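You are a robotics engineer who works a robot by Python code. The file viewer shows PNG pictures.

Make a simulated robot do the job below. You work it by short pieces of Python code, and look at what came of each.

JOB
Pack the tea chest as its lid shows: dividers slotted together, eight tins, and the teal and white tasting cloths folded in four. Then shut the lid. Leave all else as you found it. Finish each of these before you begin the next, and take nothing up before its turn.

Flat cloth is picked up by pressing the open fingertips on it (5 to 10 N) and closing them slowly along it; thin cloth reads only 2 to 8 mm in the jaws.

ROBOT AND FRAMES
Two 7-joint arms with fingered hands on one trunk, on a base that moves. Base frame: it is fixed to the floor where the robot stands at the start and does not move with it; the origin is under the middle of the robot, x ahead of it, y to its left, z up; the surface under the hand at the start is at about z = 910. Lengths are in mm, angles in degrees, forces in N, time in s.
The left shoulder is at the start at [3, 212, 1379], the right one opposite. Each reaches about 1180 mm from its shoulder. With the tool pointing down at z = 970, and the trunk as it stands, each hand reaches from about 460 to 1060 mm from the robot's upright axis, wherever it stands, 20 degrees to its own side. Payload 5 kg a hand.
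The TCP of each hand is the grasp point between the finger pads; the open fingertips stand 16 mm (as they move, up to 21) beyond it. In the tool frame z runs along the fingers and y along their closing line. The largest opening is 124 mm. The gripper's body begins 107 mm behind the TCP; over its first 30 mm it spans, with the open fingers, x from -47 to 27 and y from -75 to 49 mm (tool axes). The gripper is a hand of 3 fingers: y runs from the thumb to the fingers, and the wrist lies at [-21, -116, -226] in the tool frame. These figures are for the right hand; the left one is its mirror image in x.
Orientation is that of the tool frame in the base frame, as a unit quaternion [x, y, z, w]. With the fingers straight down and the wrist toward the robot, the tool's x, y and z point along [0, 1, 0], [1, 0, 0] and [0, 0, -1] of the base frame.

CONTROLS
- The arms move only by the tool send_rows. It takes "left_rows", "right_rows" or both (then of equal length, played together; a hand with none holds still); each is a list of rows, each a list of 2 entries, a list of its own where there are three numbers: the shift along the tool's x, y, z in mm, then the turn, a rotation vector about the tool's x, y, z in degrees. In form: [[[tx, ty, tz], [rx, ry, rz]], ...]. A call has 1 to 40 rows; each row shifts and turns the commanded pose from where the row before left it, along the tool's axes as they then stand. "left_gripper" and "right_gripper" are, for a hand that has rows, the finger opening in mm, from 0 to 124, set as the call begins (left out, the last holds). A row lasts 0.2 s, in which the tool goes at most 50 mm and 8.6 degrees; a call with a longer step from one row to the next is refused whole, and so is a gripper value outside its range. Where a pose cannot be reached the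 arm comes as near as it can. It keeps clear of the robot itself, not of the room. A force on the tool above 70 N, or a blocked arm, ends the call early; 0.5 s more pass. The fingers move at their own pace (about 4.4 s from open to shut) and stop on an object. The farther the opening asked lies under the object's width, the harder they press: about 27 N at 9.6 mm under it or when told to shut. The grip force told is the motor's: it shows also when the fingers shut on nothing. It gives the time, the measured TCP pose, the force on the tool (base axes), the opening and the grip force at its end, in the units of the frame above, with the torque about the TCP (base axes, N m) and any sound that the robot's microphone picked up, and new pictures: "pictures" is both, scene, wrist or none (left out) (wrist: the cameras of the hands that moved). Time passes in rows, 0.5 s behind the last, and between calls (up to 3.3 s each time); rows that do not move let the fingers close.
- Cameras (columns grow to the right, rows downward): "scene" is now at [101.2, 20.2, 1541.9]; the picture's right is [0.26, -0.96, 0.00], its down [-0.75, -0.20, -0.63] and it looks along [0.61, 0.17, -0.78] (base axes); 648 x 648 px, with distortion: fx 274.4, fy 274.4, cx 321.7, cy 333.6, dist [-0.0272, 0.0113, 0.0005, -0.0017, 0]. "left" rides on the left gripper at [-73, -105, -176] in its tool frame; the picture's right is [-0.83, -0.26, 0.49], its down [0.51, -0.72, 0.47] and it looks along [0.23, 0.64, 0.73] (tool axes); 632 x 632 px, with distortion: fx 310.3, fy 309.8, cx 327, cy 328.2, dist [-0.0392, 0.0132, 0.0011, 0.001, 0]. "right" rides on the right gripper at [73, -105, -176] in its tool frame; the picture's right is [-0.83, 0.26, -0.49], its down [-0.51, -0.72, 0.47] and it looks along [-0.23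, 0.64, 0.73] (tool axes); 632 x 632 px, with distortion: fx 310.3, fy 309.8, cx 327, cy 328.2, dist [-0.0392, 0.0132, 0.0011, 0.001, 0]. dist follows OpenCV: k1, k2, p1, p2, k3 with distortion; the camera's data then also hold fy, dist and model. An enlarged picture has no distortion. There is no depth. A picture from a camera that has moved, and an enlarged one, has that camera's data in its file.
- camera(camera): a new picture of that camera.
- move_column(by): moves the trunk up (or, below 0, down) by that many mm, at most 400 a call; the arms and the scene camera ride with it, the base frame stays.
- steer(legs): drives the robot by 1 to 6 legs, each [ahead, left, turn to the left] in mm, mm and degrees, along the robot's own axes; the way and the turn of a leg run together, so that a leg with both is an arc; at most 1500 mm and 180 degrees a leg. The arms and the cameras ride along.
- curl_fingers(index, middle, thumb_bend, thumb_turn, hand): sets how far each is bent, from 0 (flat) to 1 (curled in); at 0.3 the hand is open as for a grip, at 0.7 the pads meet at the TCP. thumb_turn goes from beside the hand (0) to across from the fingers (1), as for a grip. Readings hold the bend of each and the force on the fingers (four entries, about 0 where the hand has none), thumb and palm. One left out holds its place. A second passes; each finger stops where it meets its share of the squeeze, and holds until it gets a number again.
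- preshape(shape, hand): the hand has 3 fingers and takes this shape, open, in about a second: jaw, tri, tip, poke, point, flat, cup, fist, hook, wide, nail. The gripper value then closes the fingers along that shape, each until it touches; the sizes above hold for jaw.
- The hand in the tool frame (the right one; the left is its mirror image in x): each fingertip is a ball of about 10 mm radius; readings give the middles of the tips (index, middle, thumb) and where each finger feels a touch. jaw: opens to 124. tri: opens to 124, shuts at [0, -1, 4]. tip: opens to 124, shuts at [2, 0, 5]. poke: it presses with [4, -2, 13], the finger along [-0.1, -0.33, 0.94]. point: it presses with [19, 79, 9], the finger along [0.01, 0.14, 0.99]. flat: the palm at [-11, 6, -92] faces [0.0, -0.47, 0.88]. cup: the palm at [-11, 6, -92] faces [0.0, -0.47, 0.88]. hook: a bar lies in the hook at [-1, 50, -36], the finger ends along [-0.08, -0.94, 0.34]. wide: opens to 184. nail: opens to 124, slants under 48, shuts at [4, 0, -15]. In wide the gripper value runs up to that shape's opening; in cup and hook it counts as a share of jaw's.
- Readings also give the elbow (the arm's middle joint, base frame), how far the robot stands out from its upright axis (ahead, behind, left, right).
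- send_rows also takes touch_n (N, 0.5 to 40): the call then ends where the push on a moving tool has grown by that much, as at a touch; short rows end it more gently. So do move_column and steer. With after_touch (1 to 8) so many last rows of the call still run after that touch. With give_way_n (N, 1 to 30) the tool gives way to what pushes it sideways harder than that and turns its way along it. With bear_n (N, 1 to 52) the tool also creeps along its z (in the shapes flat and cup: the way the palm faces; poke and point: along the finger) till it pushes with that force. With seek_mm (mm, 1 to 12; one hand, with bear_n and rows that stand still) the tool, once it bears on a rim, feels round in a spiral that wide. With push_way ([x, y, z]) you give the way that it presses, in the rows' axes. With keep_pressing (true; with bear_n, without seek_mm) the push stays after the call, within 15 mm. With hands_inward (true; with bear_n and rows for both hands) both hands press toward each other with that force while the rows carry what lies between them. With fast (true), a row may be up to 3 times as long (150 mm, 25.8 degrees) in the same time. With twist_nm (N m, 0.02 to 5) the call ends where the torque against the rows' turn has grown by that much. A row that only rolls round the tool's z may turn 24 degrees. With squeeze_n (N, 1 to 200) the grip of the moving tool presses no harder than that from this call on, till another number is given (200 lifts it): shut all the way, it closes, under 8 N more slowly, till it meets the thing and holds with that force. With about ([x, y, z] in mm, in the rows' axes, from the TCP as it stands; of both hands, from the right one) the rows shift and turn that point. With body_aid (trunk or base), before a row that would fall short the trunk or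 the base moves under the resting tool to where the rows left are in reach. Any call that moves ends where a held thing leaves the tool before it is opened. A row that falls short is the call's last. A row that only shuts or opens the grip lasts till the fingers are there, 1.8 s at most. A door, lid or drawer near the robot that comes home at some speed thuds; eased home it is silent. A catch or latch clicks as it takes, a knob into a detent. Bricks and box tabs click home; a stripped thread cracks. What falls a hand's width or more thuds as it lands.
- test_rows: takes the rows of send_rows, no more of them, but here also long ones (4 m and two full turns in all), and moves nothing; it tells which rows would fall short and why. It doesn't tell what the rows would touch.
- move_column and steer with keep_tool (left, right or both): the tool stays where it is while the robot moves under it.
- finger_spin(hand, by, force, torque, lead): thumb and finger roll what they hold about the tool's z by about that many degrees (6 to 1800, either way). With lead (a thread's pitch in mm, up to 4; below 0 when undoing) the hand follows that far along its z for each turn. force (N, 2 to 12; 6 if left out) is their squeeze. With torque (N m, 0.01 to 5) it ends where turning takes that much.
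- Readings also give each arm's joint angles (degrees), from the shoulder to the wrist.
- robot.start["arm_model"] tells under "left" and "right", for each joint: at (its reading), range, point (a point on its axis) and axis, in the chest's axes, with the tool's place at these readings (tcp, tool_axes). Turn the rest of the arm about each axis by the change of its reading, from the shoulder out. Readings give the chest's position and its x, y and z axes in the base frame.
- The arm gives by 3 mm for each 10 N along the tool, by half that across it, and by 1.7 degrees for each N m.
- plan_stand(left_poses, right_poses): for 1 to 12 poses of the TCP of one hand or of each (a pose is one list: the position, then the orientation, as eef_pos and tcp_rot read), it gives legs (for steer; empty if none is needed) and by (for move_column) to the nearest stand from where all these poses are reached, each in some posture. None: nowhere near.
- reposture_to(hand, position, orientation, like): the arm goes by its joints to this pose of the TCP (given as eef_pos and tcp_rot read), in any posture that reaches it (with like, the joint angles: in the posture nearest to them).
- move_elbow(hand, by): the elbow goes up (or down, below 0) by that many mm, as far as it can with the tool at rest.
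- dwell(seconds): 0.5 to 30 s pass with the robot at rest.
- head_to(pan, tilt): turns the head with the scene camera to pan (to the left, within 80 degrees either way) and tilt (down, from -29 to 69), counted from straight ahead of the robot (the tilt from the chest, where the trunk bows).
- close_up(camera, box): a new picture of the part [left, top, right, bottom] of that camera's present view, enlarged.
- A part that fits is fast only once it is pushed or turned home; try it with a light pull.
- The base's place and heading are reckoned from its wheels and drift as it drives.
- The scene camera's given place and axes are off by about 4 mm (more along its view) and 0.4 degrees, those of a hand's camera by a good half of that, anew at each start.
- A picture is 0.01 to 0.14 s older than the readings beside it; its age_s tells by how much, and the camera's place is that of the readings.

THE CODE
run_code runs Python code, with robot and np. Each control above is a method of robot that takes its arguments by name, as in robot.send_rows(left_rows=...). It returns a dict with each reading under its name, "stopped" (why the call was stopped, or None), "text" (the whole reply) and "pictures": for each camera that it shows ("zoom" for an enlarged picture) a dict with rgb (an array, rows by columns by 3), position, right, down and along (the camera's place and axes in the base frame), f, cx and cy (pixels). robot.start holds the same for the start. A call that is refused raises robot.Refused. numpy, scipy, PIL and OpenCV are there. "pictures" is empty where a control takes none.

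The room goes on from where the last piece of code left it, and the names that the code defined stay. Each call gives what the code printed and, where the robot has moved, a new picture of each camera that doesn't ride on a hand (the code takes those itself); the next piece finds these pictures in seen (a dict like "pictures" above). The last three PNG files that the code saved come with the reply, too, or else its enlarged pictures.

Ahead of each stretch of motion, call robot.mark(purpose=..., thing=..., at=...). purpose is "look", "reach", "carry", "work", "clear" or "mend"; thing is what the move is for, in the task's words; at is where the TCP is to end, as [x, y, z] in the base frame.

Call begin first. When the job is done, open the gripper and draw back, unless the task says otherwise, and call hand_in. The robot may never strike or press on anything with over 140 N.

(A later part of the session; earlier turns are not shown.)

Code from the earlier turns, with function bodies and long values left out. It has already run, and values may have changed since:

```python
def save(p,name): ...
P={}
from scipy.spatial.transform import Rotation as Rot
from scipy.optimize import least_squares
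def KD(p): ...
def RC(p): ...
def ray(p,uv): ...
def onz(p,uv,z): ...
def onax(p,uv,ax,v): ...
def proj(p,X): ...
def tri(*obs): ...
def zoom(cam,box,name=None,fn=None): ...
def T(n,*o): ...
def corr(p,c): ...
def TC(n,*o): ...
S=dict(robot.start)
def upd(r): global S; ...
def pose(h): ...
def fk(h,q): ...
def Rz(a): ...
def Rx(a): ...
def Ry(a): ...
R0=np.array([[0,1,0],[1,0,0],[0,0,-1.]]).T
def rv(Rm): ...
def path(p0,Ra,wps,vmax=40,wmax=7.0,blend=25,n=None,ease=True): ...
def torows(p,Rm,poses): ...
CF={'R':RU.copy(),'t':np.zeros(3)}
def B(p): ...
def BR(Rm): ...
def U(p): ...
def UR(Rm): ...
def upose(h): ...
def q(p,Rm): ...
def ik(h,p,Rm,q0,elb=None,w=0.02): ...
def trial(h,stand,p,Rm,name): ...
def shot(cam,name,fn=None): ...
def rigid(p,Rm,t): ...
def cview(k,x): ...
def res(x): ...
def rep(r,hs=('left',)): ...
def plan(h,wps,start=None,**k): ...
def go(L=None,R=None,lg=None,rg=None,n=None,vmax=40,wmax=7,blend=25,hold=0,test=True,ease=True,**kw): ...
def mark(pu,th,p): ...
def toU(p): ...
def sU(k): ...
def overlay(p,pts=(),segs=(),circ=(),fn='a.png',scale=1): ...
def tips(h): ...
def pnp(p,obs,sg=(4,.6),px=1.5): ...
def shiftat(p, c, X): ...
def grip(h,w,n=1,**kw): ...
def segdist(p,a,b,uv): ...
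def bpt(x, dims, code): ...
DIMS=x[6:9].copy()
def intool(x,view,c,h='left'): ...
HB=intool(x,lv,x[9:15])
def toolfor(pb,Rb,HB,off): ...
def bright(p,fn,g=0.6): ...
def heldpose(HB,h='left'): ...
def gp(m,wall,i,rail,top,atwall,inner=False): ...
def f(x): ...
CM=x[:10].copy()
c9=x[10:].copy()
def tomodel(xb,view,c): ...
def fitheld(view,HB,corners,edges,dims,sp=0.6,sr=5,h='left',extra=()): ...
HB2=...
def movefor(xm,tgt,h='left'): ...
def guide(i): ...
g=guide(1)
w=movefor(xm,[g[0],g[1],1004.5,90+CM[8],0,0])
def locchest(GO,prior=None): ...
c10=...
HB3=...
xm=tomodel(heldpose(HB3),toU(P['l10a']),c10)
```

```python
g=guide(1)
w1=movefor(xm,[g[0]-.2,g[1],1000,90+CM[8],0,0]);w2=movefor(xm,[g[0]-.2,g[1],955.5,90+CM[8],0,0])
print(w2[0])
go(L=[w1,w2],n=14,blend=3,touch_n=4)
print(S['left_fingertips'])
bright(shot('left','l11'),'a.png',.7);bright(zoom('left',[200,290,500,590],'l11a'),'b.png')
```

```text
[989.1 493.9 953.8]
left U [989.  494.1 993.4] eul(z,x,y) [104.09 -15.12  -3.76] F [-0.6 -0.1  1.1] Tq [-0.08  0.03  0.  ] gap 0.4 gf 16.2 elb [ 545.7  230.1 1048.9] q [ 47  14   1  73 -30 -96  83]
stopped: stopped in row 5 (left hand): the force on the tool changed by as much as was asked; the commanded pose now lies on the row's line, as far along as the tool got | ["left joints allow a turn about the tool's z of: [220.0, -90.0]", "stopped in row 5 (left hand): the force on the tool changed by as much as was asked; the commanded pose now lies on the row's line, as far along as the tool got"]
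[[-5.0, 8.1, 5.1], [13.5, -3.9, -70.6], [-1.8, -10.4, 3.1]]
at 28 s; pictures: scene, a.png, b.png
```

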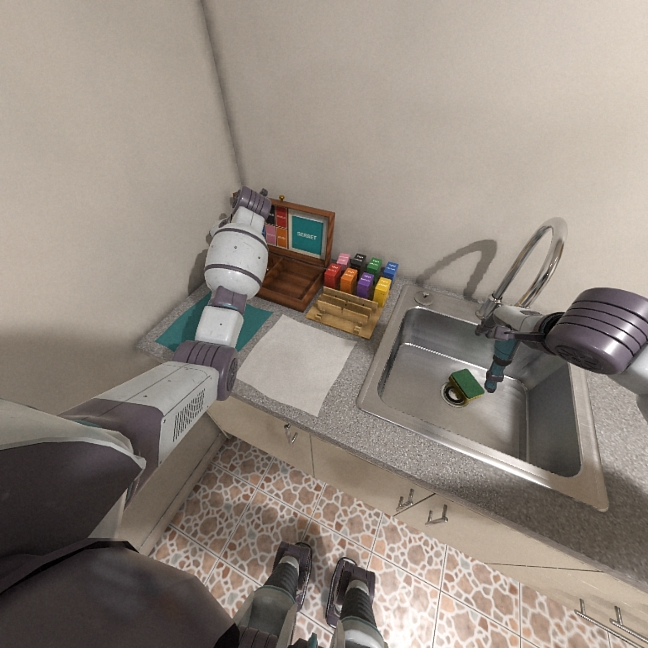

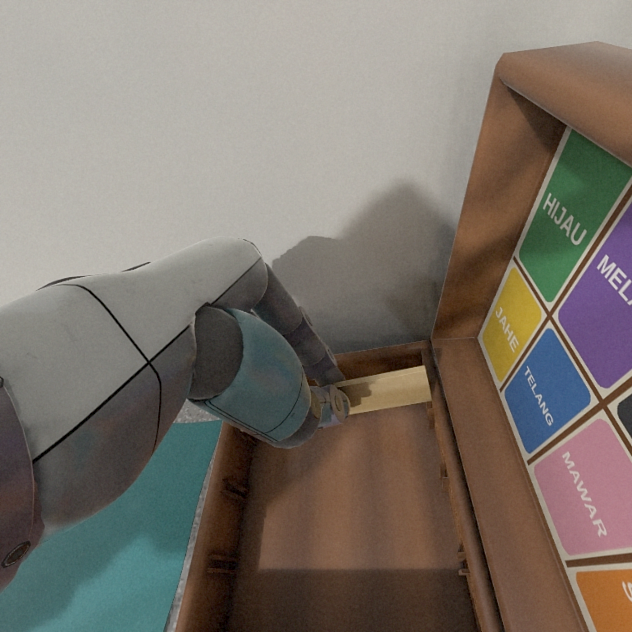

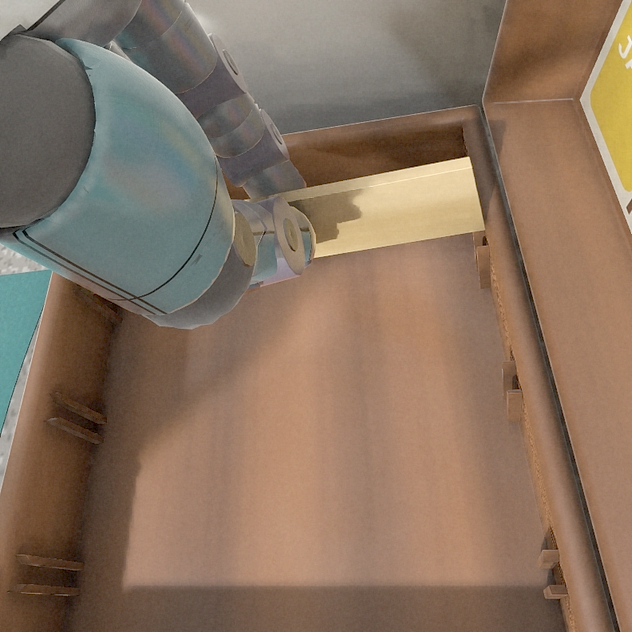

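```python
bright(zoom('left',[380,335,490,445],'l11b'),'a.png');bright(zoom('left',[195,410,325,590],'l11c'),'b.png');bright(zoom('left',[385,455,515,585],'l11d'),'c.png')
print(P['l11c']['rgb'].shape)
```

```text
(632, 632, 3)
at 28 s; pictures: a.png, b.png, c.png
```

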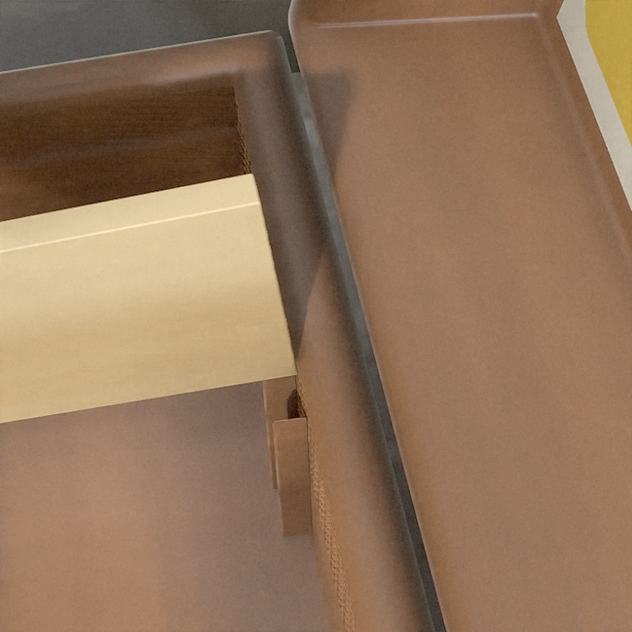

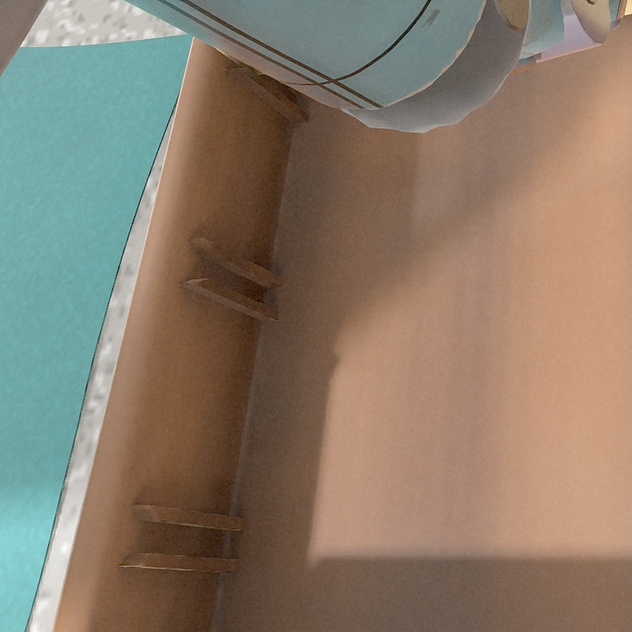

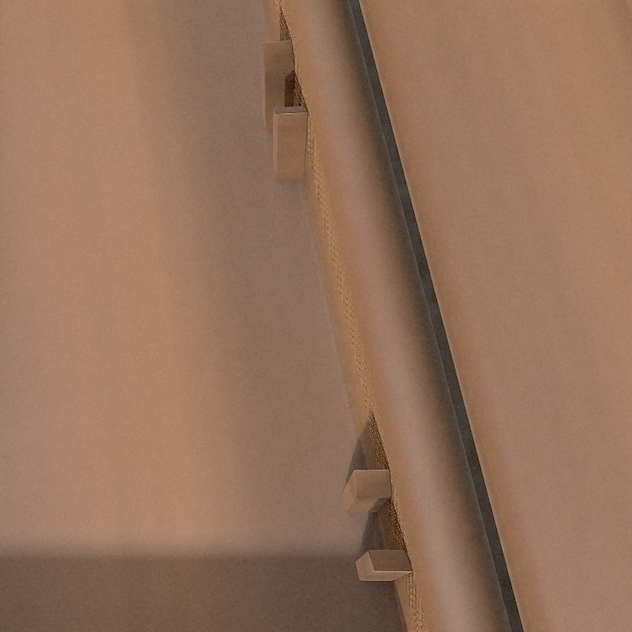

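```python
c11=locchest([('l11d',('b',2,'a',1,0),(263,42)),('l11d',('b',2,'b',1,0),(273,114)),('l11d',('b',2,'b',0,0),(277,180)),('l11d',('b',3,'a',1,0),(354,470)),('l11d',('b',3,'b',1,0),(375,572)),
('l11b',('b',1,'b',1,0),(274,421)),('l11b',('b',1,'b',0,0),(284,535)),
('l11c',('f',2,'a',1,1),(192,239)),('l11c',('f',2,'b',1,1),(179,285)),('l11c',('f',2,'b',0,0),(277,321)),('l11c',('f',3,'a',1,1),(134,506)),('l11c',('f',3,'b',1,1),(120,565)),('l11c',('f',3,'a',0,0,1),(243,530)),('l11c',('f',3,'b',0,0),(237,571)),('l11c',('f',1,'b',0,0),(306,122))])
HB4=fitheld(toU(P['l11b']),HB3,[('TRF',(259,203)),('TRB',(251,174)),('BRF',(295,375))],[('TRF','TLF',(0,253)),('TRB','TLB',(0,222)),('BRF','BLF',(0,423))],DIMS)
xm=tomodel(heldpose(HB4),toU(P['l11b']),c11);print('board in model',np.array2string(xm,precision=2),guide(1))
for k in('BRF','BRB','BLF','BLB','TRF','TLF'):print(k,bpt(xm,DIMS,k))
```

```text
cam [-2.33  2.88 -5.07 -0.71 -0.11  0.41] res [-1.2  0.1  2.5  0.1 -0.5 -0.1 -0.3  0.4  0.2 -0.1  0.2 -0.3 -0.4  0.1 -1.1 -0.3  1.  -0.4 -0.1 -0.7 -0.4 -0.4  0.2  0.9  0.5  0.1  0.1  1.1  1.3 -0.2]
delta [ 0.09 -0.08 -0.05  1.27 -3.08 -1.63] sd [0.09 0.3  0.55 0.22 0.26 0.25] res [-0.3 -0.1  0.3  0.4 -0.  -0.2 -1.1  0.8  0.1]
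board in model [976.59 494.77 994.44  91.05  -3.74   0.52] [977.9 495.  954.6]
BRF [1057.2  494.   958.4]
BRB [1057.2  497.7  958.4]
BLF [901.4 491.2 948.2]
BLB [901.3 494.9 948.2]
TRF [1054.5  494.4  999.6]
TLF [898.7 491.5 989.4]
at 28 s; pictures: none, as the robot has not moved
```

```python
x1=xm.copy();x1[0]-=1.7;x1[2]+=.5
w1=movefor(xm,x1);w2=movefor(xm,[977.0,494.7,990,90.7,0,0.3]);w3=movefor(xm,[977.2,494.7,980,90.7,0,0.3])
mark('work','first short divider',w3[0]-[0,0,22])
go(L=[w1,w2,w3],n=8,blend=1,touch_n=5)
print(S['left_fingertips'])
bright(zoom('left',[380,335,490,445],'l12b'),'a.png');bright(zoom('left',[200,290,500,590],'l12a'),'b.png')
```

```text
left U [987.8 493.9 990.7] eul(z,x,y) [103.57 -11.63  -4.65] F [-2.4 -0.1  1.8] Tq [-0.03  0.01  0.02] gap 0.5 gf 16.0 elb [ 553.   231.8 1057.1] q [ 48  14   0  71 -30 -97  81]
stopped: stopped in row 6 (left hand): the force on the tool changed by as much as was asked; the commanded pose now lies on the row's line, as far along as the tool got | ["left joints allow a turn about the tool's z of: [200.0, -70.0]", "stopped in row 6 (left hand): the force on the tool changed by as much as was asked; the commanded pose now lies on the row's line, as far along as the tool got"]
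[[-5.0, 8.1, 5.1], [13.5, -3.9, -70.6], [-1.8, -10.4, 3.1]]
at 30 s; pictures: scene, a.png, b.png
```

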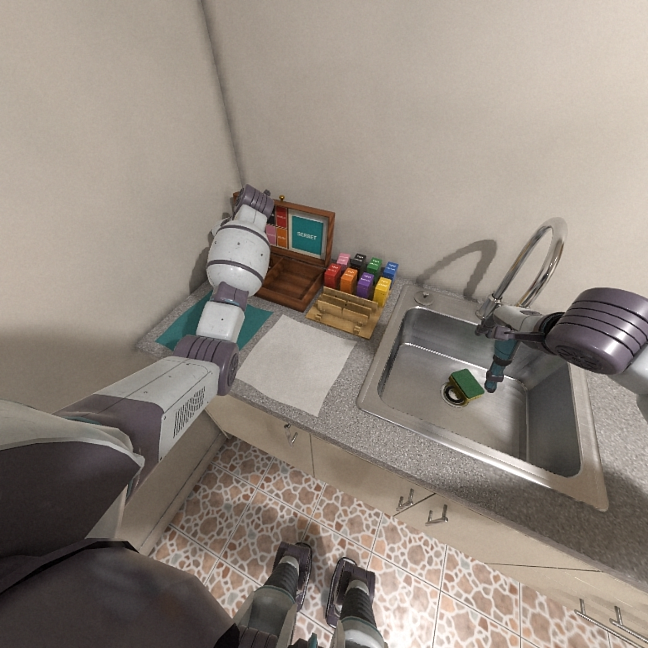

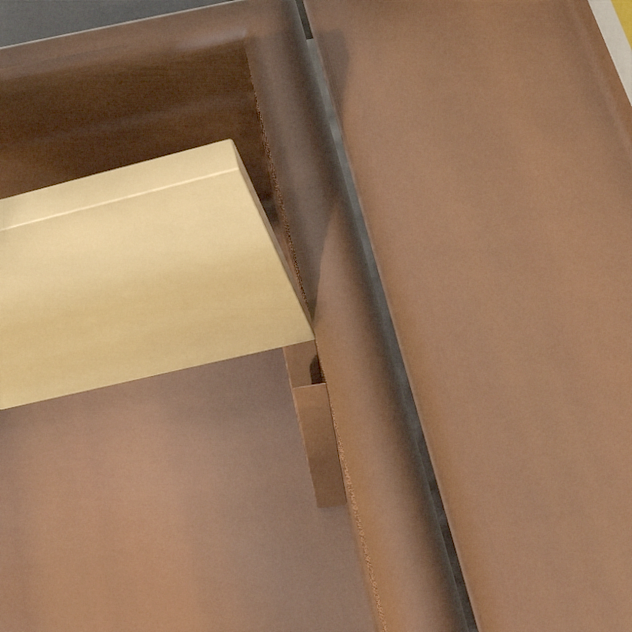

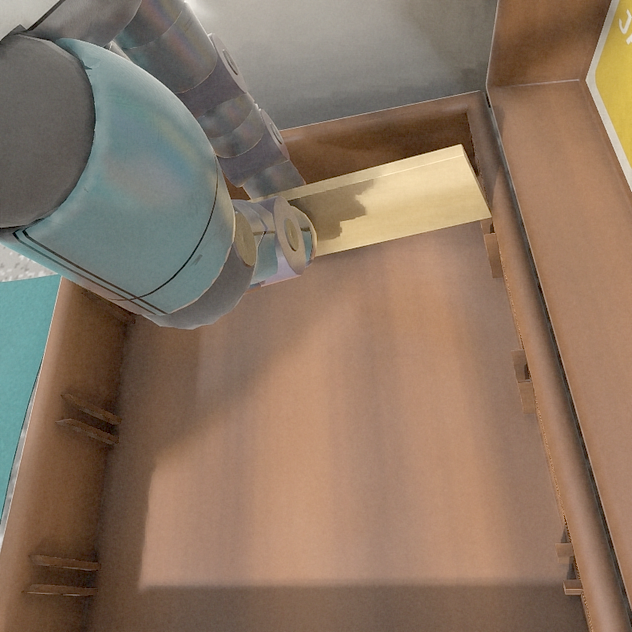

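```python
c12=locchest([('l12b',('b',1,'b',1,0),(293,388)),('l12b',('b',1,'b',0,0),(318,507)),('l12b',('b',1,'b',1,1),(326,384)),('l12b',('b',1,'b',0,1),(345,505)),
('l12a',('b',2,'a',1,0),(513,352)),('l12a',('b',3,'a',1,0),(556,544)),('l12a',('f',3,'a',1,1),(28,556)),('l12a',('f',3,'b',1,1),(21,588)),('l12a',('f',3,'b',0,0),(96,595)),('l12a',('f',2,'b',1,1),(56,421)),('l12a',('f',2,'b',0,0),(117,445))],c11)
HB5=fitheld(toU(P['l12b']),HB4,[('TRF',(238,169)),('TRB',(231,139)),('BRF',(314,340))],[('TRF','TLF',(0,231)),('TRB','TLB',(0,200)),('BRF','BLF',(0,409))],DIMS)
xm=tomodel(heldpose(HB5),toU(P['l12b']),c12);print('board in model',np.array2string(xm,precision=2),guide(1))
for k in('BRF','BRB','BLF','BLB','TRF','TLF'):print(k,bpt(xm,DIMS,k))
for z in (985,958.5):
    w=movefor(xm,[977,494.7,z,90.2,0,0]);print('camera',w[0]+w[1]@[-73,-105,-176],Rot.from_matrix(w[1]@R0.T).as_euler('ZXY',degrees=True))
v=corr(toU(P['l11']),c11)
for n,o in [('lid TL front',[(v,(501,55)),(sU('s1z2'),(152,63))]),('lid TL back',[(v,(596,41)),(sU('s1z2'),(183,53))])]:print(n,*tri(*o))
```

```text
cam [-3.01  2.65 -5.19 -0.66 -0.31  0.53] res [ 1.6  0.   0.6  0.4 -1.2 -0.  -0.3 -0.3 -1.  -0.6 -0.1  0.3  0.4 -0.9  0.1  2.3 -0.3  0.5 -0.2  0.1  0.3 -1.6]
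delta [-0.44 -0.16  0.02  0.8  -5.98 -0.99] sd [0.09 0.3  0.54 0.22 0.25 0.25] res [ 0.2 -0.3 -0.2  0.9 -0.1 -0.3 -1.   0.4  0.3]
board in model [974.93 494.2  990.7   91.19  -6.43  -0.07] [977.9 495.  954.6]
BRF [1057.2  494.1  958.5]
BRB [1057.1  497.8  958.5]
BLF [902.  490.9 941. ]
BLB [901.9 494.6 941. ]
TRF [1052.6  494.   999.4]
TLF [897.4 490.7 982. ]
camera [1072.2  386.7 1153.8] [102.4  -5.3  -6. ]
camera [1072.2  386.7 1127.3] [102.4  -5.3  -6. ]
lid TL front [1098.3  545.4 1133.4] [0.1 0.1]
lid TL back [1129.   541.4 1129.1] [0.1 0.1]
at 30 s; pictures: none, as the robot has not moved
```

```python
x1=xm.copy();x1[0]-=1.0;x1[2]+=9
w1=movefor(xm,x1);w2=movefor(xm,[976.9,494.5,1000,90.8,-2.5,0]);w3=movefor(xm,[977.0,494.5,993,90.8,0,0])
mark('mend','first short divider',w3[0])
go(L=[w1,w2,w3],n=7,blend=1,hold=1,touch_n=5)
print(S['left_fingertips'])
bright(zoom('left',[380,335,490,445],'l13b'),'a.png');bright(zoom('left',[200,290,500,590],'l13a'),'b.png')
```

```text
left U [991.1 494.1 998.1] eul(z,x,y) [103.08  -6.    -5.93] F [-0.2 -0.3  1.6] Tq [ 0.02 -0.1  -0.04] gap 0.6 gf 15.8 elb [ 572.   234.7 1077.9] q [  52   15   -1   66  -32 -100   78]
stopped: stopped in row 7 (left hand): the force on the tool changed by as much as was asked; the commanded pose now lies on the row's line, as far along as the tool got | ["left joints allow a turn about the tool's z of: [180.0, -60.0]", "stopped in row 7 (left hand): the force on the tool changed by as much as was asked; the commanded pose now lies on the row's line, as far along as the tool got"]
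[[-5.0, 8.1, 5.1], [13.5, -3.9, -70.6], [-1.8, -10.4, 3.1]]
at 32 s; pictures: scene, a.png, b.png
```

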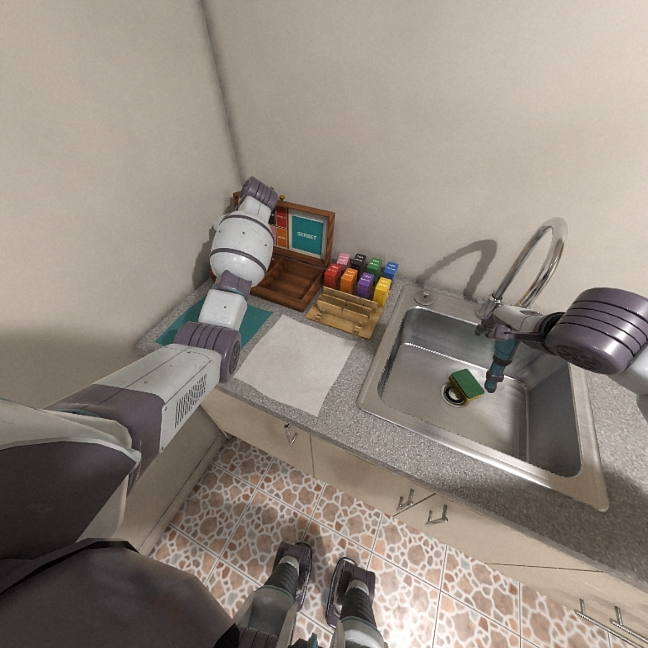

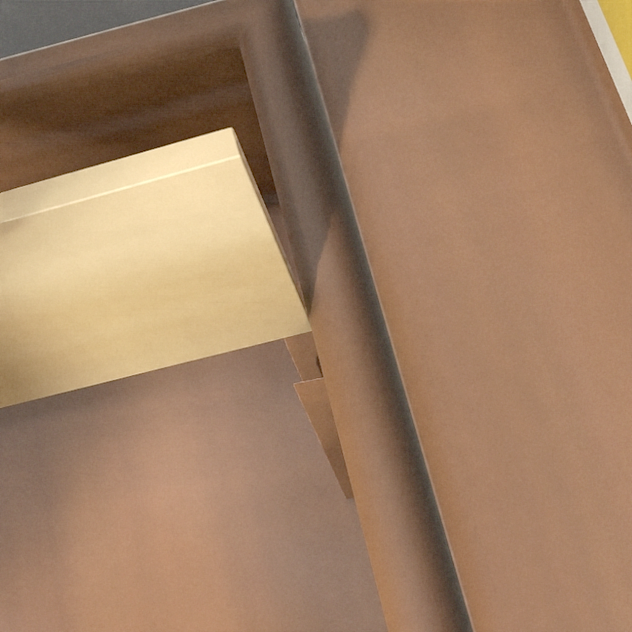

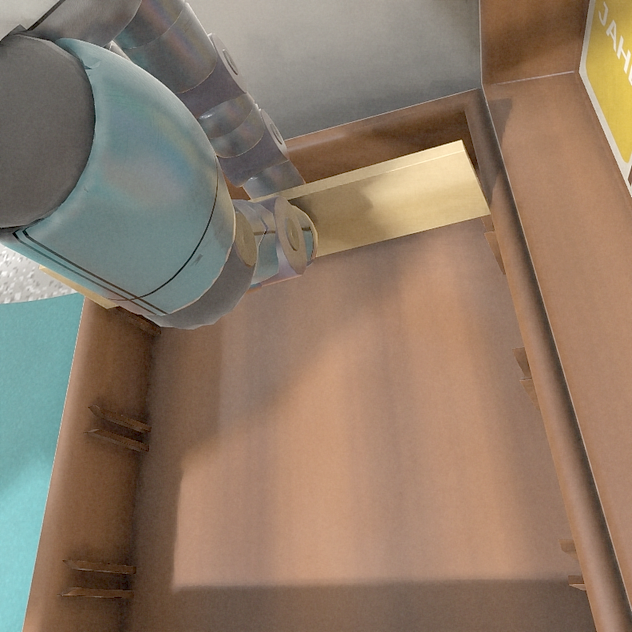

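```python
bright(zoom('left',[195,385,300,490],'l13c'),'a.png');bright(zoom('left',[195,470,315,590],'l13d'),'b.png');bright(zoom('left',[400,440,550,590],'l13e'),'c.png')
```

```text
at 32 s; pictures: a.png, b.png, c.png
```

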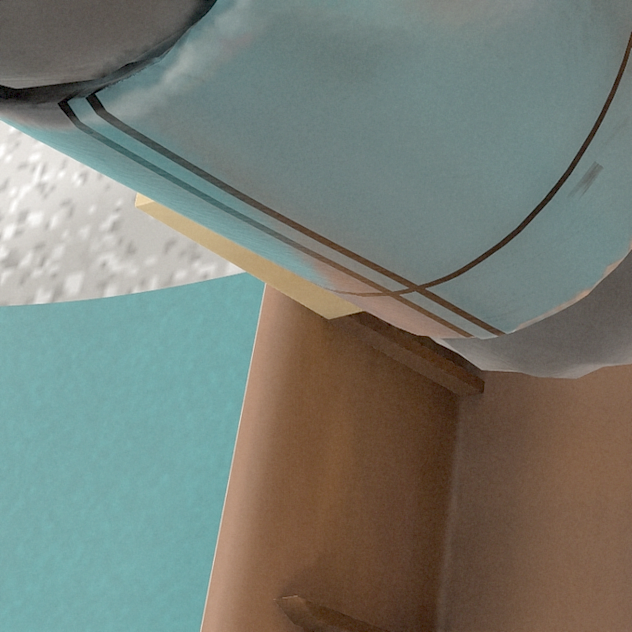

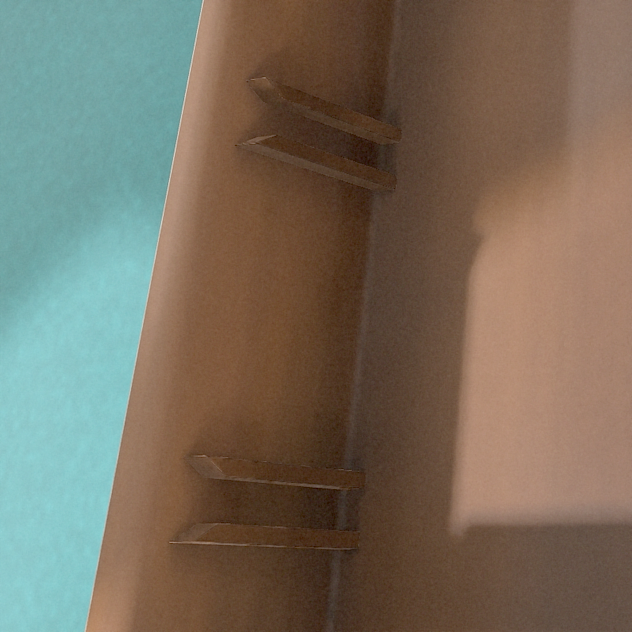

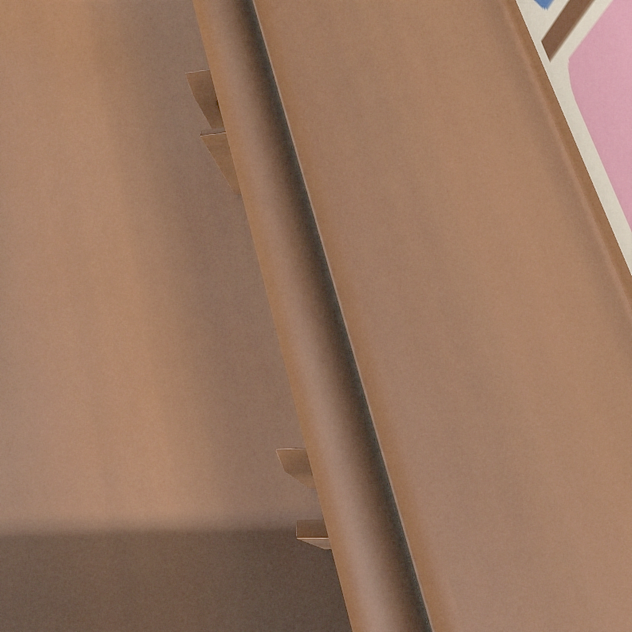

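```python
G13=[('l13b',('b',1,'b',1,0),(293,383)),('l13b',('b',1,'b',0,0),(347,498)),('l13c',('f',1,'b',0,0),(483,395)),('l13c',('f',2,'a',1,1),(277,600)),
('l13d',('f',2,'a',1,1),(247,81)),('l13d',('f',2,'b',1,1),(236,146)),('l13d',('f',2,'b',0,0),(394,193)),('l13d',('f',2,'a',0,0,1),(400,143)),('l13d',('f',3,'a',1,1),(187,457)),('l13d',('f',3,'b',1,1),(170,544)),('l13d',('f',3,'a',0,0,1),(363,488)),('l13d',('f',3,'b',0,0),(358,549)),
('l13e',('b',2,'a',1,0),(186,73)),('l13e',('b',2,'b',1,0),(200,137)),('l13e',('b',3,'a',1,0),(276,451)),('l13e',('b',3,'b',1,0),(296,538))]
c13=locchest(G13,c12)
V={k:corr(toU(P[k]),c13) for k in('l13b','l13c')}
x0=tomodel(heldpose(HB5),toU(P['l13b']),c13)
def f(x):
    d=x[6:];r=list((x[:6]-x0)/[1.5,1,1.5,5,5,5])+list((d-DIMS)/[1,.4,.2])
    for c,k,uv in[('l13b','TRF',(239,155)),('l13b','TRB',(232,128)),('l13b','BRF',(312,331)),('l13c','TLF',(135,207)),('l13c','BLF',(329,319))]:r+=list((proj(V[c],bpt(x,d,k))[0]-uv)/1.2)
    for c,a,b,uv in[('l13b','TRF','TLF',(0,223)),('l13b','TRB','TLB',(0,193)),('l13b','BRF','BLF',(0,407))]:r.append(segdist(V[c],bpt(x,d,a),bpt(x,d,b),uv)/1.2)
    return np.array(r)
s=least_squares(f,np.r_[x0,DIMS]);print(x0,np.array2string(s.x,precision=2),np.round(s.fun,1));xm=s.x[:6];D2=s.x[6:]
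for k in('BRF','BRB','BLF','BLB','TRF','TLF'):print(k,bpt(xm,D2,k))
print(gp(CM,'b',1,'b',1,1),gp(CM,'f',1,'b',1,1))
```

```text
cam [-2.27  2.07 -5.35 -0.64 -0.09  0.38] res [-0.1  0.3 -0.9 -0.   0.1 -1.   0.1 -0.2  1.  -0.3  1.1 -0.2  0.4 -2.1 -0.3 -0.4 -0.7  0.8  1.2 -0.2 -0.1  1.6 -1.   1.3 -0.8  0.1 -0.  -0.5 -0.2 -0.4  0.8
  1.3]
[979.3 494.  999.2  90.7  -0.5  -0.1] [979.85 494.18 998.75  92.28   0.05   0.5  155.93  41.29   3.68] [ 0.4  0.1 -0.3  0.3  0.1  0.1 -0.3  0.2  0.1  0.4  0.5 -0.7 -0.2  0.2 -0.7 -0.1 -0.4 -0.1  0.3 -0.3  0.5  0.3]
BRF [1057.8  495.1  957.4]
BRB [1057.7  498.8  957.4]
BLF [902.  488.9 957.5]
BLB [901.9 492.6 957.5]
TRF [1057.8  495.4  998.7]
TLF [902.  489.2 998.8]
[1057.2  490.1  954.6] [898.6 490.8 954.6]
at 32 s; pictures: none, as the robot has not moved
```

```python
g=guide(1)
w=movefor(xm,[977.6,g[1],1002.5,90+CM[8],0,0]);print(w[0],Rot.from_matrix(w[1]@R0.T).as_euler('ZXY',degrees=True))
go(L=[w],n=3,hold=1)
bright(zoom('left',[380,335,490,445],'l14b'),'a.png');bright(zoom('left',[195,385,300,490],'l14c'),'b.png');bright(zoom('left',[195,400,510,632],'l14d'),'c.png')
```

```text
[ 988.8  494.4 1001.9] [100.5  -6.1  -6.4]
left U [ 989.6  493.5 1001.2] eul(z,x,y) [100.38  -5.65  -6.22] F [1.7 0.1 0.4] Tq [-0.05  0.02  0.03] gap 0.6 gf 16.0 elb [ 566.4  237.4 1074. ] q [  51   15   -2   68  -31 -100   76]
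stopped: None | ["left joints allow a turn about the tool's z of: [180.0, -60.0]"]
at 33 s; pictures: scene, a.png, b.png, c.png
```

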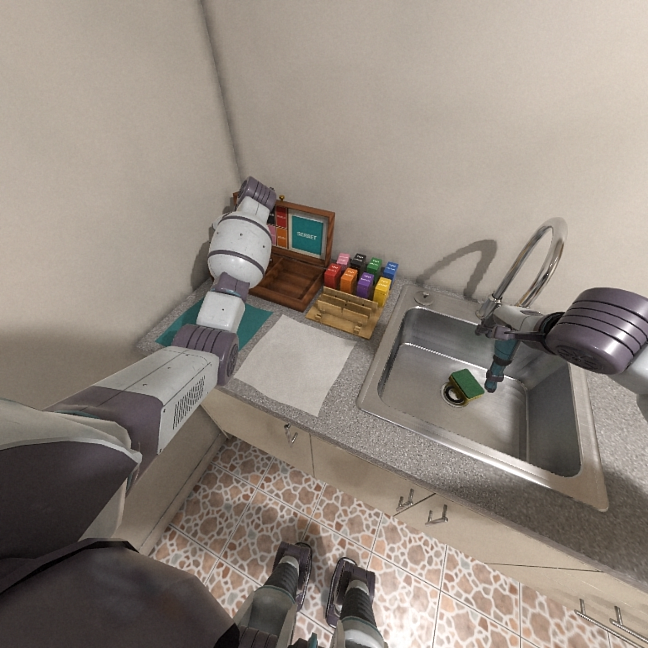

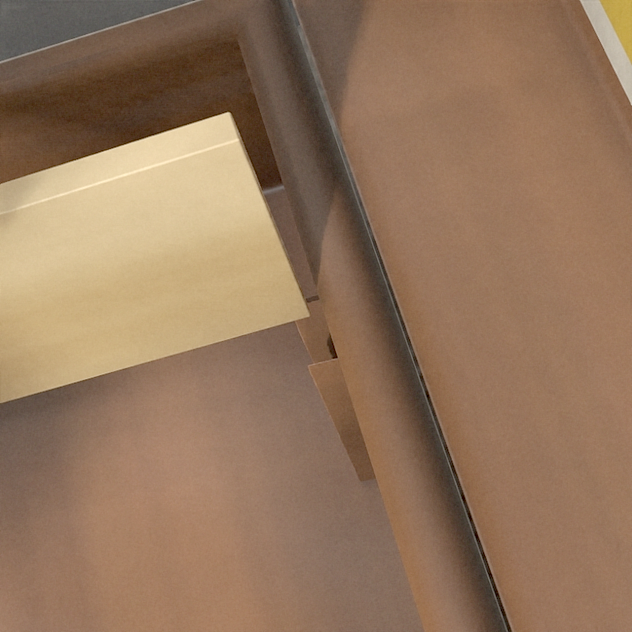

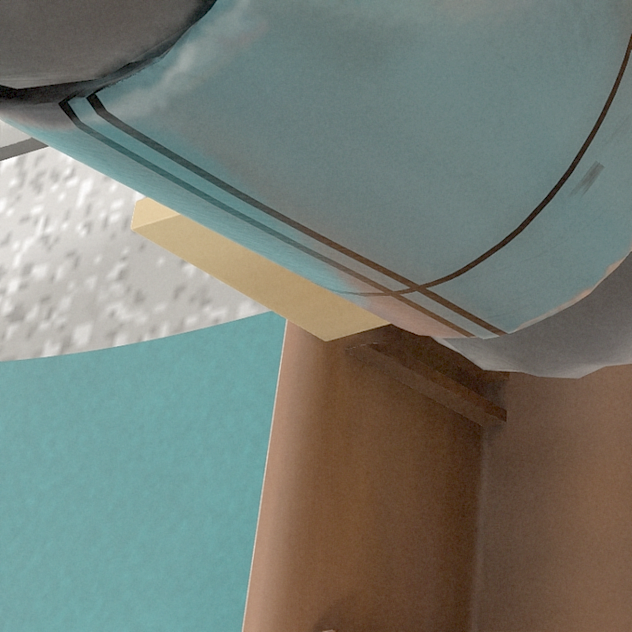

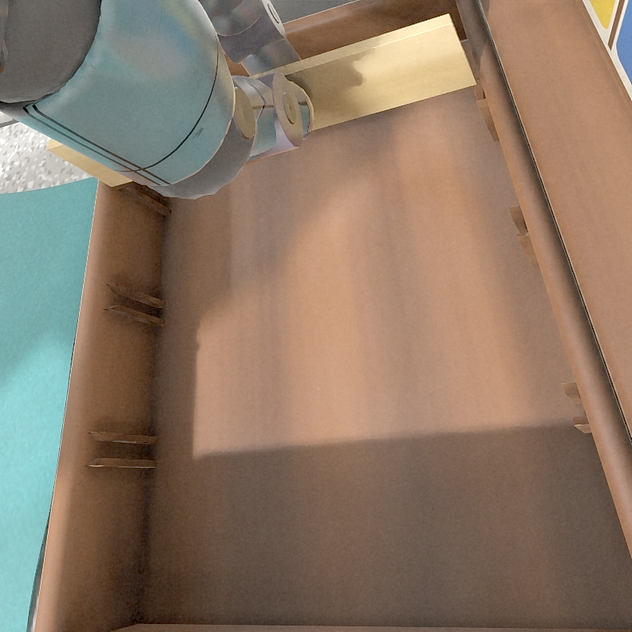

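```python
DIMS=np.array([156.0,41.3,3.7])
def fitboard(c,x0,corners,edges,dims=None,sg=(2,1.5,2,5,5,5)):
    dims=DIMS if dims is None else dims
    V={k:corr(toU(P[k]),c) for k in set([a[0] for a in corners+edges])}
    def f(x):
        r=list((x-x0)/np.array(sg))
        for c_,k,uv in corners:r+=list((proj(V[c_],bpt(x,dims,k))[0]-uv)/1.2)
        for c_,a,b,uv in edges:r.append(segdist(V[c_],bpt(x,dims,a),bpt(x,dims,b),uv)/1.2)
        return np.array(r)
    s=least_squares(f,x0);print('board',np.array2string(s.x,precision=2),'sd',np.array2string(np.sqrt(np.diag(np.linalg.inv(s.jac.T@s.jac))),precision=2),np.round(s.fun,1))
    for e in 'RL':print(e,'bottom',(bpt(s.x,dims,'B'+e+'F')+bpt(s.x,dims,'B'+e+'B'))/2)
    return s.x,intool(s.x,toU(P[corners[0][0]]),c)
HB6=intool(xm,toU(P['l13b']),c13) if False else None
c14=locchest([('l14b',('b',1,'b',1,0),(308,366)),('l14b',('b',1,'b',0,0),(361,481)),('l14c',('f',1,'b',0,0),(506,422)),('l14c',('f',1,'b',1,1),(346,348)),('l14c',('f',1,'a',0,0,1),(508,381)),
('l14d',('f',2,'a',1,1),(107,284)),('l14d',('f',2,'b',1,1),(104,309)),('l14d',('f',2,'b',0,0),(163,326)),('l14d',('f',3,'a',1,1),(90,432)),('l14d',('f',3,'b',1,1),(86,465)),('l14d',('f',3,'b',0,0),(156,467)),
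('l14d',('b',2,'a',1,0),(510,208)),('l14d',('b',2,'b',1,0),(517,238)),('l14d',('b',3,'a',1,0),(562,385)),('l14d',('b',3,'b',1,0),(572,425))],c13)
xm,HB6=fitboard(c14,np.array([978.4,494.1,1001.8,90,0,0]),[('l14b','TRF',(240,140)),('l14b','TRB',(230,112)),('l14b','BRF',(309,316)),('l14c','TLF',(131,229)),('l14c','BLF',(325,341))],[('l14b','TRF','TLF',(0,215)),('l14b','TRB','TLB',(0,184)),('l14b','BRF','BLF',(0,403))])
print(HB6[0],np.array2string(HB6[1],precision=3),S['left_fingertips'])
```

```text
cam [-2.64  2.16 -4.89 -0.67 -0.21  0.43] res [ 0.2  0.1 -0.6  0.2 -0.1  0.   0.9  0.4  0.4 -2.4 -0.  -0.1 -0.1  0.3  0.8 -0.5 -0.7  0.4 -0.7  1.  -0.3  0.3 -1.3 -0.3 -0.1 -0.6 -0.5 -0.6  1.3  0.7]
board [ 978.53  493.9  1001.75   91.82    0.8     0.44] sd [0.08 0.22 0.32 0.12 0.18 0.18] [ 0.1 -0.1 -0.   0.4  0.2  0.1 -0.3 -0.3  0.2  0.5  0.1 -0.2 -0.2 -0.3  0.2  0.3 -0.7  0.9 -0.3]
R bottom [1055.9  496.   959.4]
L bottom [900.  491.1 961.6]
[ 7.2  3.1 -7.5] [[-0.156  0.981 -0.115]
 [ 0.981  0.168  0.101]
 [ 0.118 -0.097 -0.988]] [[-5.0, 8.1, 5.1], [13.5, -3.9, -70.6], [-2.3, -10.0, 2.7]]
at 33 s; pictures: none, as the robot has not moved
```

```python
w=movefor(xm,[977.6,g[1],1001.0,90+CM[8],0,0]);print(w[0],Rot.from_matrix(w[1]@R0.T).as_euler('ZXY',degrees=True))
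mark('work','first short divider',w[0]-[0,0,42])
go(L=[w],n=2,hold=1)
print(S['left_fingertips'])
bright(zoom('left',[380,335,490,445],'l15b'),'a.png');bright(zoom('left',[195,385,300,490],'l15c'),'b.png');bright(zoom('left',[195,400,510,632],'l15d'),'c.png')
```

```text
[ 988.6  494.2 1000.6] [98.3 -6.5 -6.5]
left U [ 988.8  494.4 1000. ] eul(z,x,y) [98.13 -6.28 -6.69] F [ 3.5 -0.3  0.7] Tq [0.06 0.02 0.01] gap 0.6 gf 16.3 elb [ 558.5  238.9 1067.1] q [ 50  16  -2  70 -30 -98  74]
stopped: None | ["left joints allow a turn about the tool's z of: [190.0, -70.0]"]
[[-5.0, 8.1, 5.1], [13.5, -3.9, -70.6], [-2.3, -10.0, 2.7]]
at 34 s; pictures: scene, a.png, b.png, c.png
```

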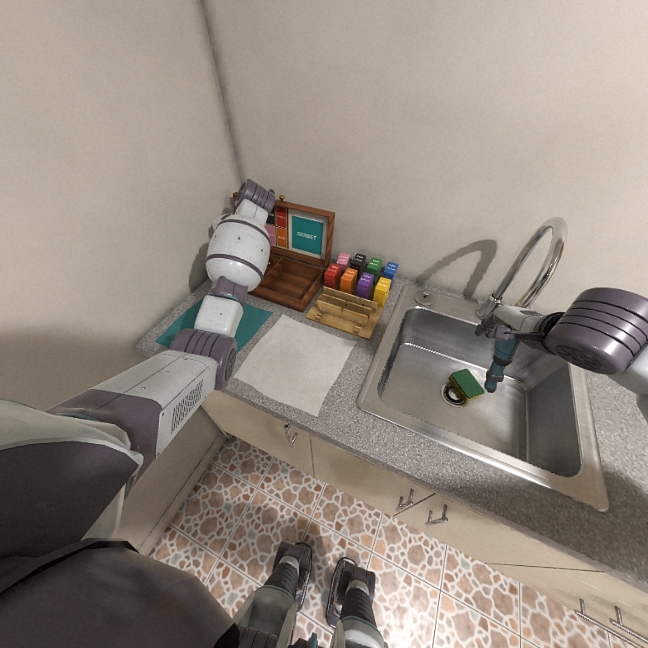

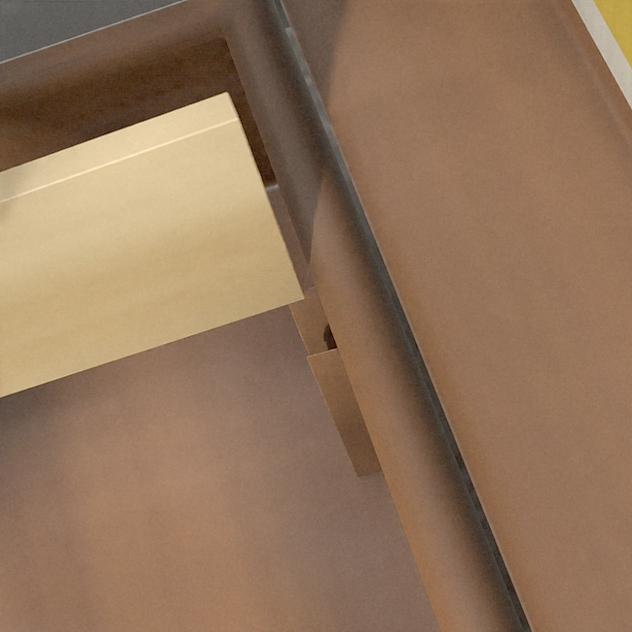

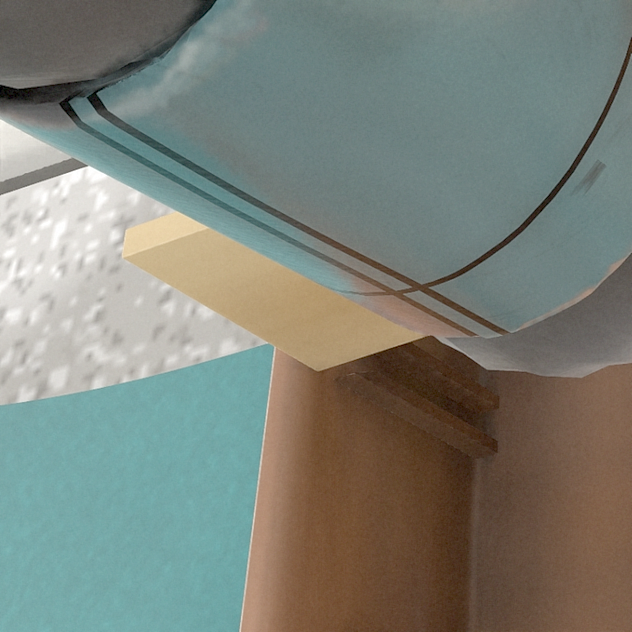

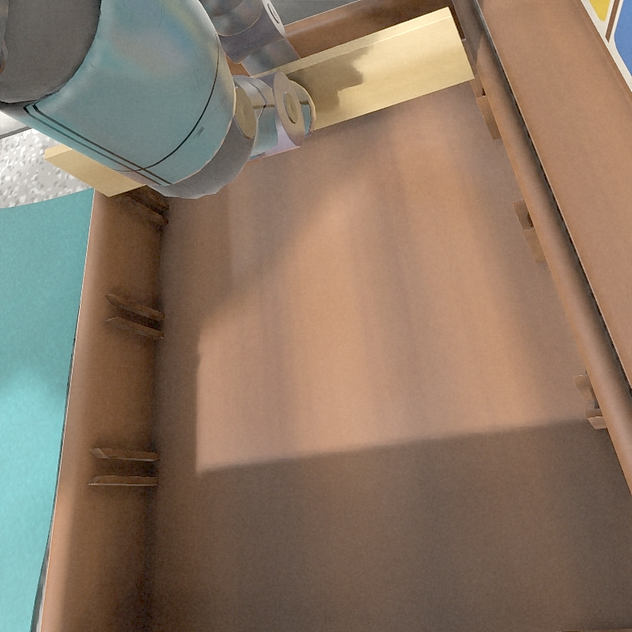

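```python
def step(d,h='left',n=1,hold=2,rot=None,**kw):
    p,Rm=pose(h);t=Rm.T@(CF['R'].T@np.array(d,float));r_=np.zeros(3) if rot is None else Rm.T@(CF['R'].T@np.array(rot,float))
    r=upd(robot.send_rows(**{h+'_rows':[[list(map(float,t/n)),list(map(float,r_/n))]]*n+[[[0,0,0],[0,0,0]]]*hold},**kw));rep(r,(h,));return r
r=step([1.9,0,0])
print(r['text'])
bright(zoom('left',[380,335,490,445],'l16b'),'a.png');bright(zoom('left',[195,385,300,490],'l16c'),'b.png');bright(zoom('left',[195,400,510,632],'l16d'),'c.png')
```

```text
left U [ 989.5  494.9 1000. ] eul(z,x,y) [98.01 -6.28 -6.69] F [0.1 0.2 0. ] Tq [-0.04  0.03  0.01] gap 0.6 gf 16.0 elb [ 559.6  238.6 1068. ] q [ 50  16  -2  69 -30 -98  74]
stopped: None | ["left joints allow a turn about the tool's z of: [190.0, -70.0]"]
clock: 35.1
left_eef_pos: [891.4, 655.3, 1000.0]
left_tcp_rot: [-0.157, 0.984, 0.066, 0.045]
left_force: [0.1, 0.2, 0.0]
left_mean force: [0.15, 0.12, 0.03]
left_torque: [-0.04, 0.02, 0.01]
left_finger_gap: 0.6
left_finger_force: 16.0
left_shape: tip
left_bend: [0.7, 1.0, 0.69, 1.0]
left_finger forces: [15.2, 0.0, 0.0, 0.0, 15.2, 0.0]
left_fingertips: [[-5.0, 8.1, 5.1], [13.5, -3.9, -70.6], [-2.3, -10.0, 2.7]]
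left_touch: [[-5.2, 2.0, 5.4], -, [-3.7, -2.7, 4.2]]
left_joint angles: [50.1, 15.5, -1.7, 69.2, -29.9, -98.1, 74.4]
left_elbow: [511.1, 329.9, 1068.0]
right_eef_pos: [859.1, -156.3, 1060.0]
right_tcp_rot: [0.576, 0.818, 0.001, 0.0]
right_force: [0.2, -0.1, -0.1]
right_mean force: [0.2, -0.04, -0.09]
right_torque: [0.03, 0.03, 0.01]
right_finger_gap: 123.7
right_finger_force: 0.0
right_shape: jaw
right_bend: [0.3, 0.3, 0.3, 0.97]
right_finger forces: [0.0, 0.1, 0.1, 0.0, 0.0, 0.0]
right_fingertips: [[9.2, 70.3, 3.2], [-15.8, 71.6, 5.1], [-0.4, -71.8, 1.6]]
right_joint angles: [52.9, 66.7, -55.7, 136.9, 40.6, -80.2, 64.9]
right_elbow: [673.9, -649.1, 1244.0]
left joints allow a turn about the tool's z of: [190.0, -70.0]
trunk travel left (down, up): [-564.0, 0.0]
robot x, y, heading: [297.6, -106.0, 19.6]
stands out: [880.0, 260.0, 560.0, 730.0]
chest position: [282.2, -109.3, 1381.3]
chest axes: [[0.9363, 0.3309, -0.1179], [-0.3332, 0.9429, 0.0], [0.1112, 0.0393, 0.993]]
head pan, tilt: [15.3, 50.9]
at 35 s; pictures: scene, a.png, b.png, c.png
```

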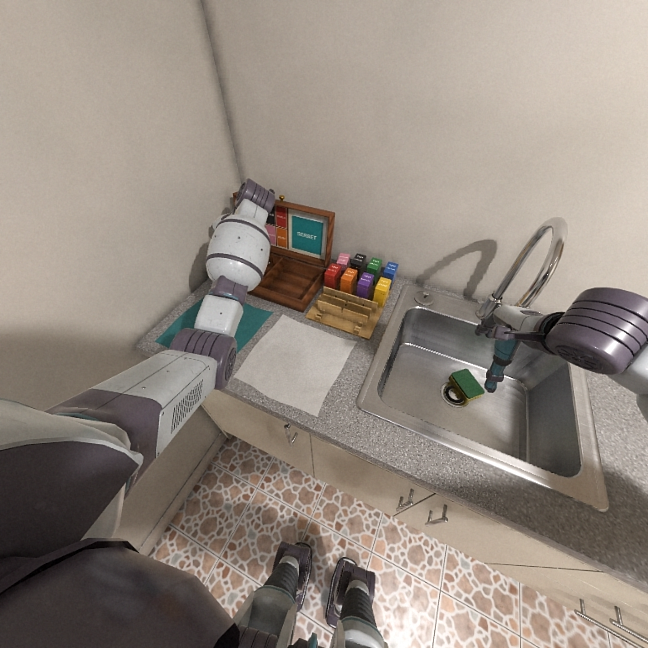

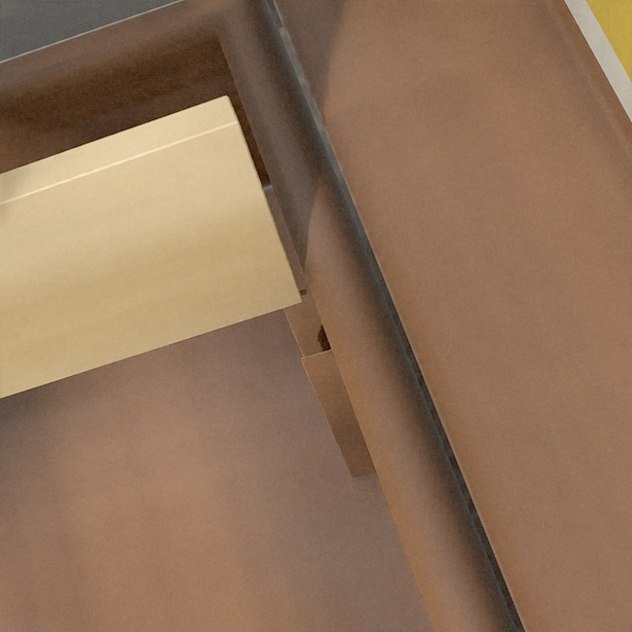

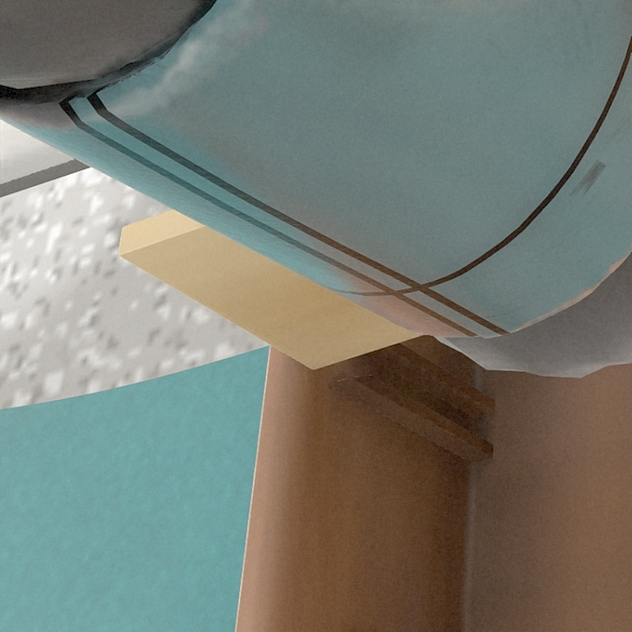

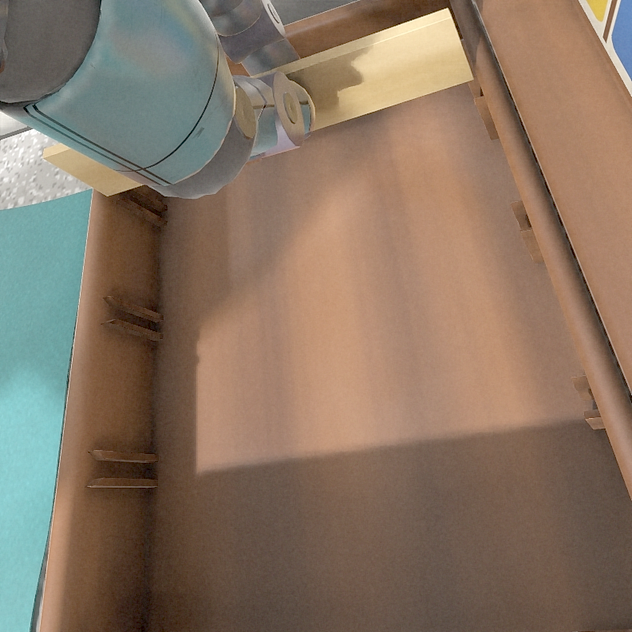

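```python
c16=locchest([('l16b',('b',1,'b',1,0),(301,358)),('l16b',('b',1,'b',0,0),(354,478)),('l16c',('f',1,'b',0,0),(491,457)),('l16c',('f',1,'b',1,1),(332,382)),('l16c',('f',1,'a',0,0,1),(493,412)),
('l16d',('f',2,'a',1,1),(104,297)),('l16d',('f',2,'b',1,1),(102,323)),('l16d',('f',2,'b',0,0),(161,340)),('l16d',('f',3,'a',1,1),(89,451)),('l16d',('f',3,'b',1,1),(86,486)),('l16d',('f',3,'b',0,0),(157,487)),
('l16d',('b',2,'a',1,0),(511,202)),('l16d',('b',2,'b',1,0),(519,232)),('l16d',('b',3,'a',1,0),(574,378)),('l16d',('b',3,'b',1,0),(585,419))],c14)
cs=[('l16b','TRF',(237,122)),('l16b','TRB',(227,96)),('l16b','BRF',(301,302)),('l16c','TLF',(119,254)),('l16c','TLB',(122,226)),('l16c','BLF',(314,370))];es=[('l16b','TRF','TLF',(0,204)),('l16b','TRB','TLB',(0,174)),('l16b','BRF','BLF',(0,398)),('l16c','BRF','BLF',(420,337))]
for Lb in(156,157.3):
    xm,HB7=fitboard(c16,np.array([978,495,1000.5,90,0,0]),cs,es,dims=np.array([Lb,41.3*Lb/156,3.7]),sg=(3,3,4,5,5,5))
print(HB7[0],np.array2string(HB7[1],precision=3))
```

```text
cam [-2.93  1.47 -4.75 -0.53 -0.33  0.31] res [ 0.6  0.2 -1.2 -0.1  0.7 -0.2 -0.1  0.1  0.5 -0.5 -0.2  0.2 -0.6  0.4  0.8 -0.3 -0.4  0.4 -0.7  0.7 -0.2  0.1 -0.6  0.5  0.9 -0.2 -1.8 -0.6  0.7  0. ]
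board [ 978.98  494.78 1000.98   92.08    1.14    0.24] sd [0.09 0.19 0.26 0.13 0.18 0.16] [ 0.3 -0.1  0.1  0.4  0.2  0.   0.2 -0.3 -0.5 -0.1  0.4  0.3 -0.2  0.2  0.9  0.5 -0.7 -0.  -0.5  0.5  0.3 -0.9]
R bottom [1056.1  497.4  958.1]
L bottom [900.2 491.7 961.2]
board [978.31 495.72 999.63  92.07   1.13   0.26] sd [0.09 0.19 0.27 0.13 0.18 0.16] [ 0.1  0.2 -0.2  0.4  0.2  0.1  0.1 -0.4 -0.4 -0.   0.4  0.3 -0.2  0.1  0.9  0.6 -0.7 -0.1 -0.6  0.6  0.3 -0.9]
R bottom [1056.1  498.3  956.4]
L bottom [898.9 492.7 959.5]
[ 7.6  3.3 -6.4] [[-0.109  0.985 -0.134]
 [ 0.986  0.123  0.108]
 [ 0.123 -0.12  -0.985]]
at 35 s; pictures: none, as the robot has not moved
```

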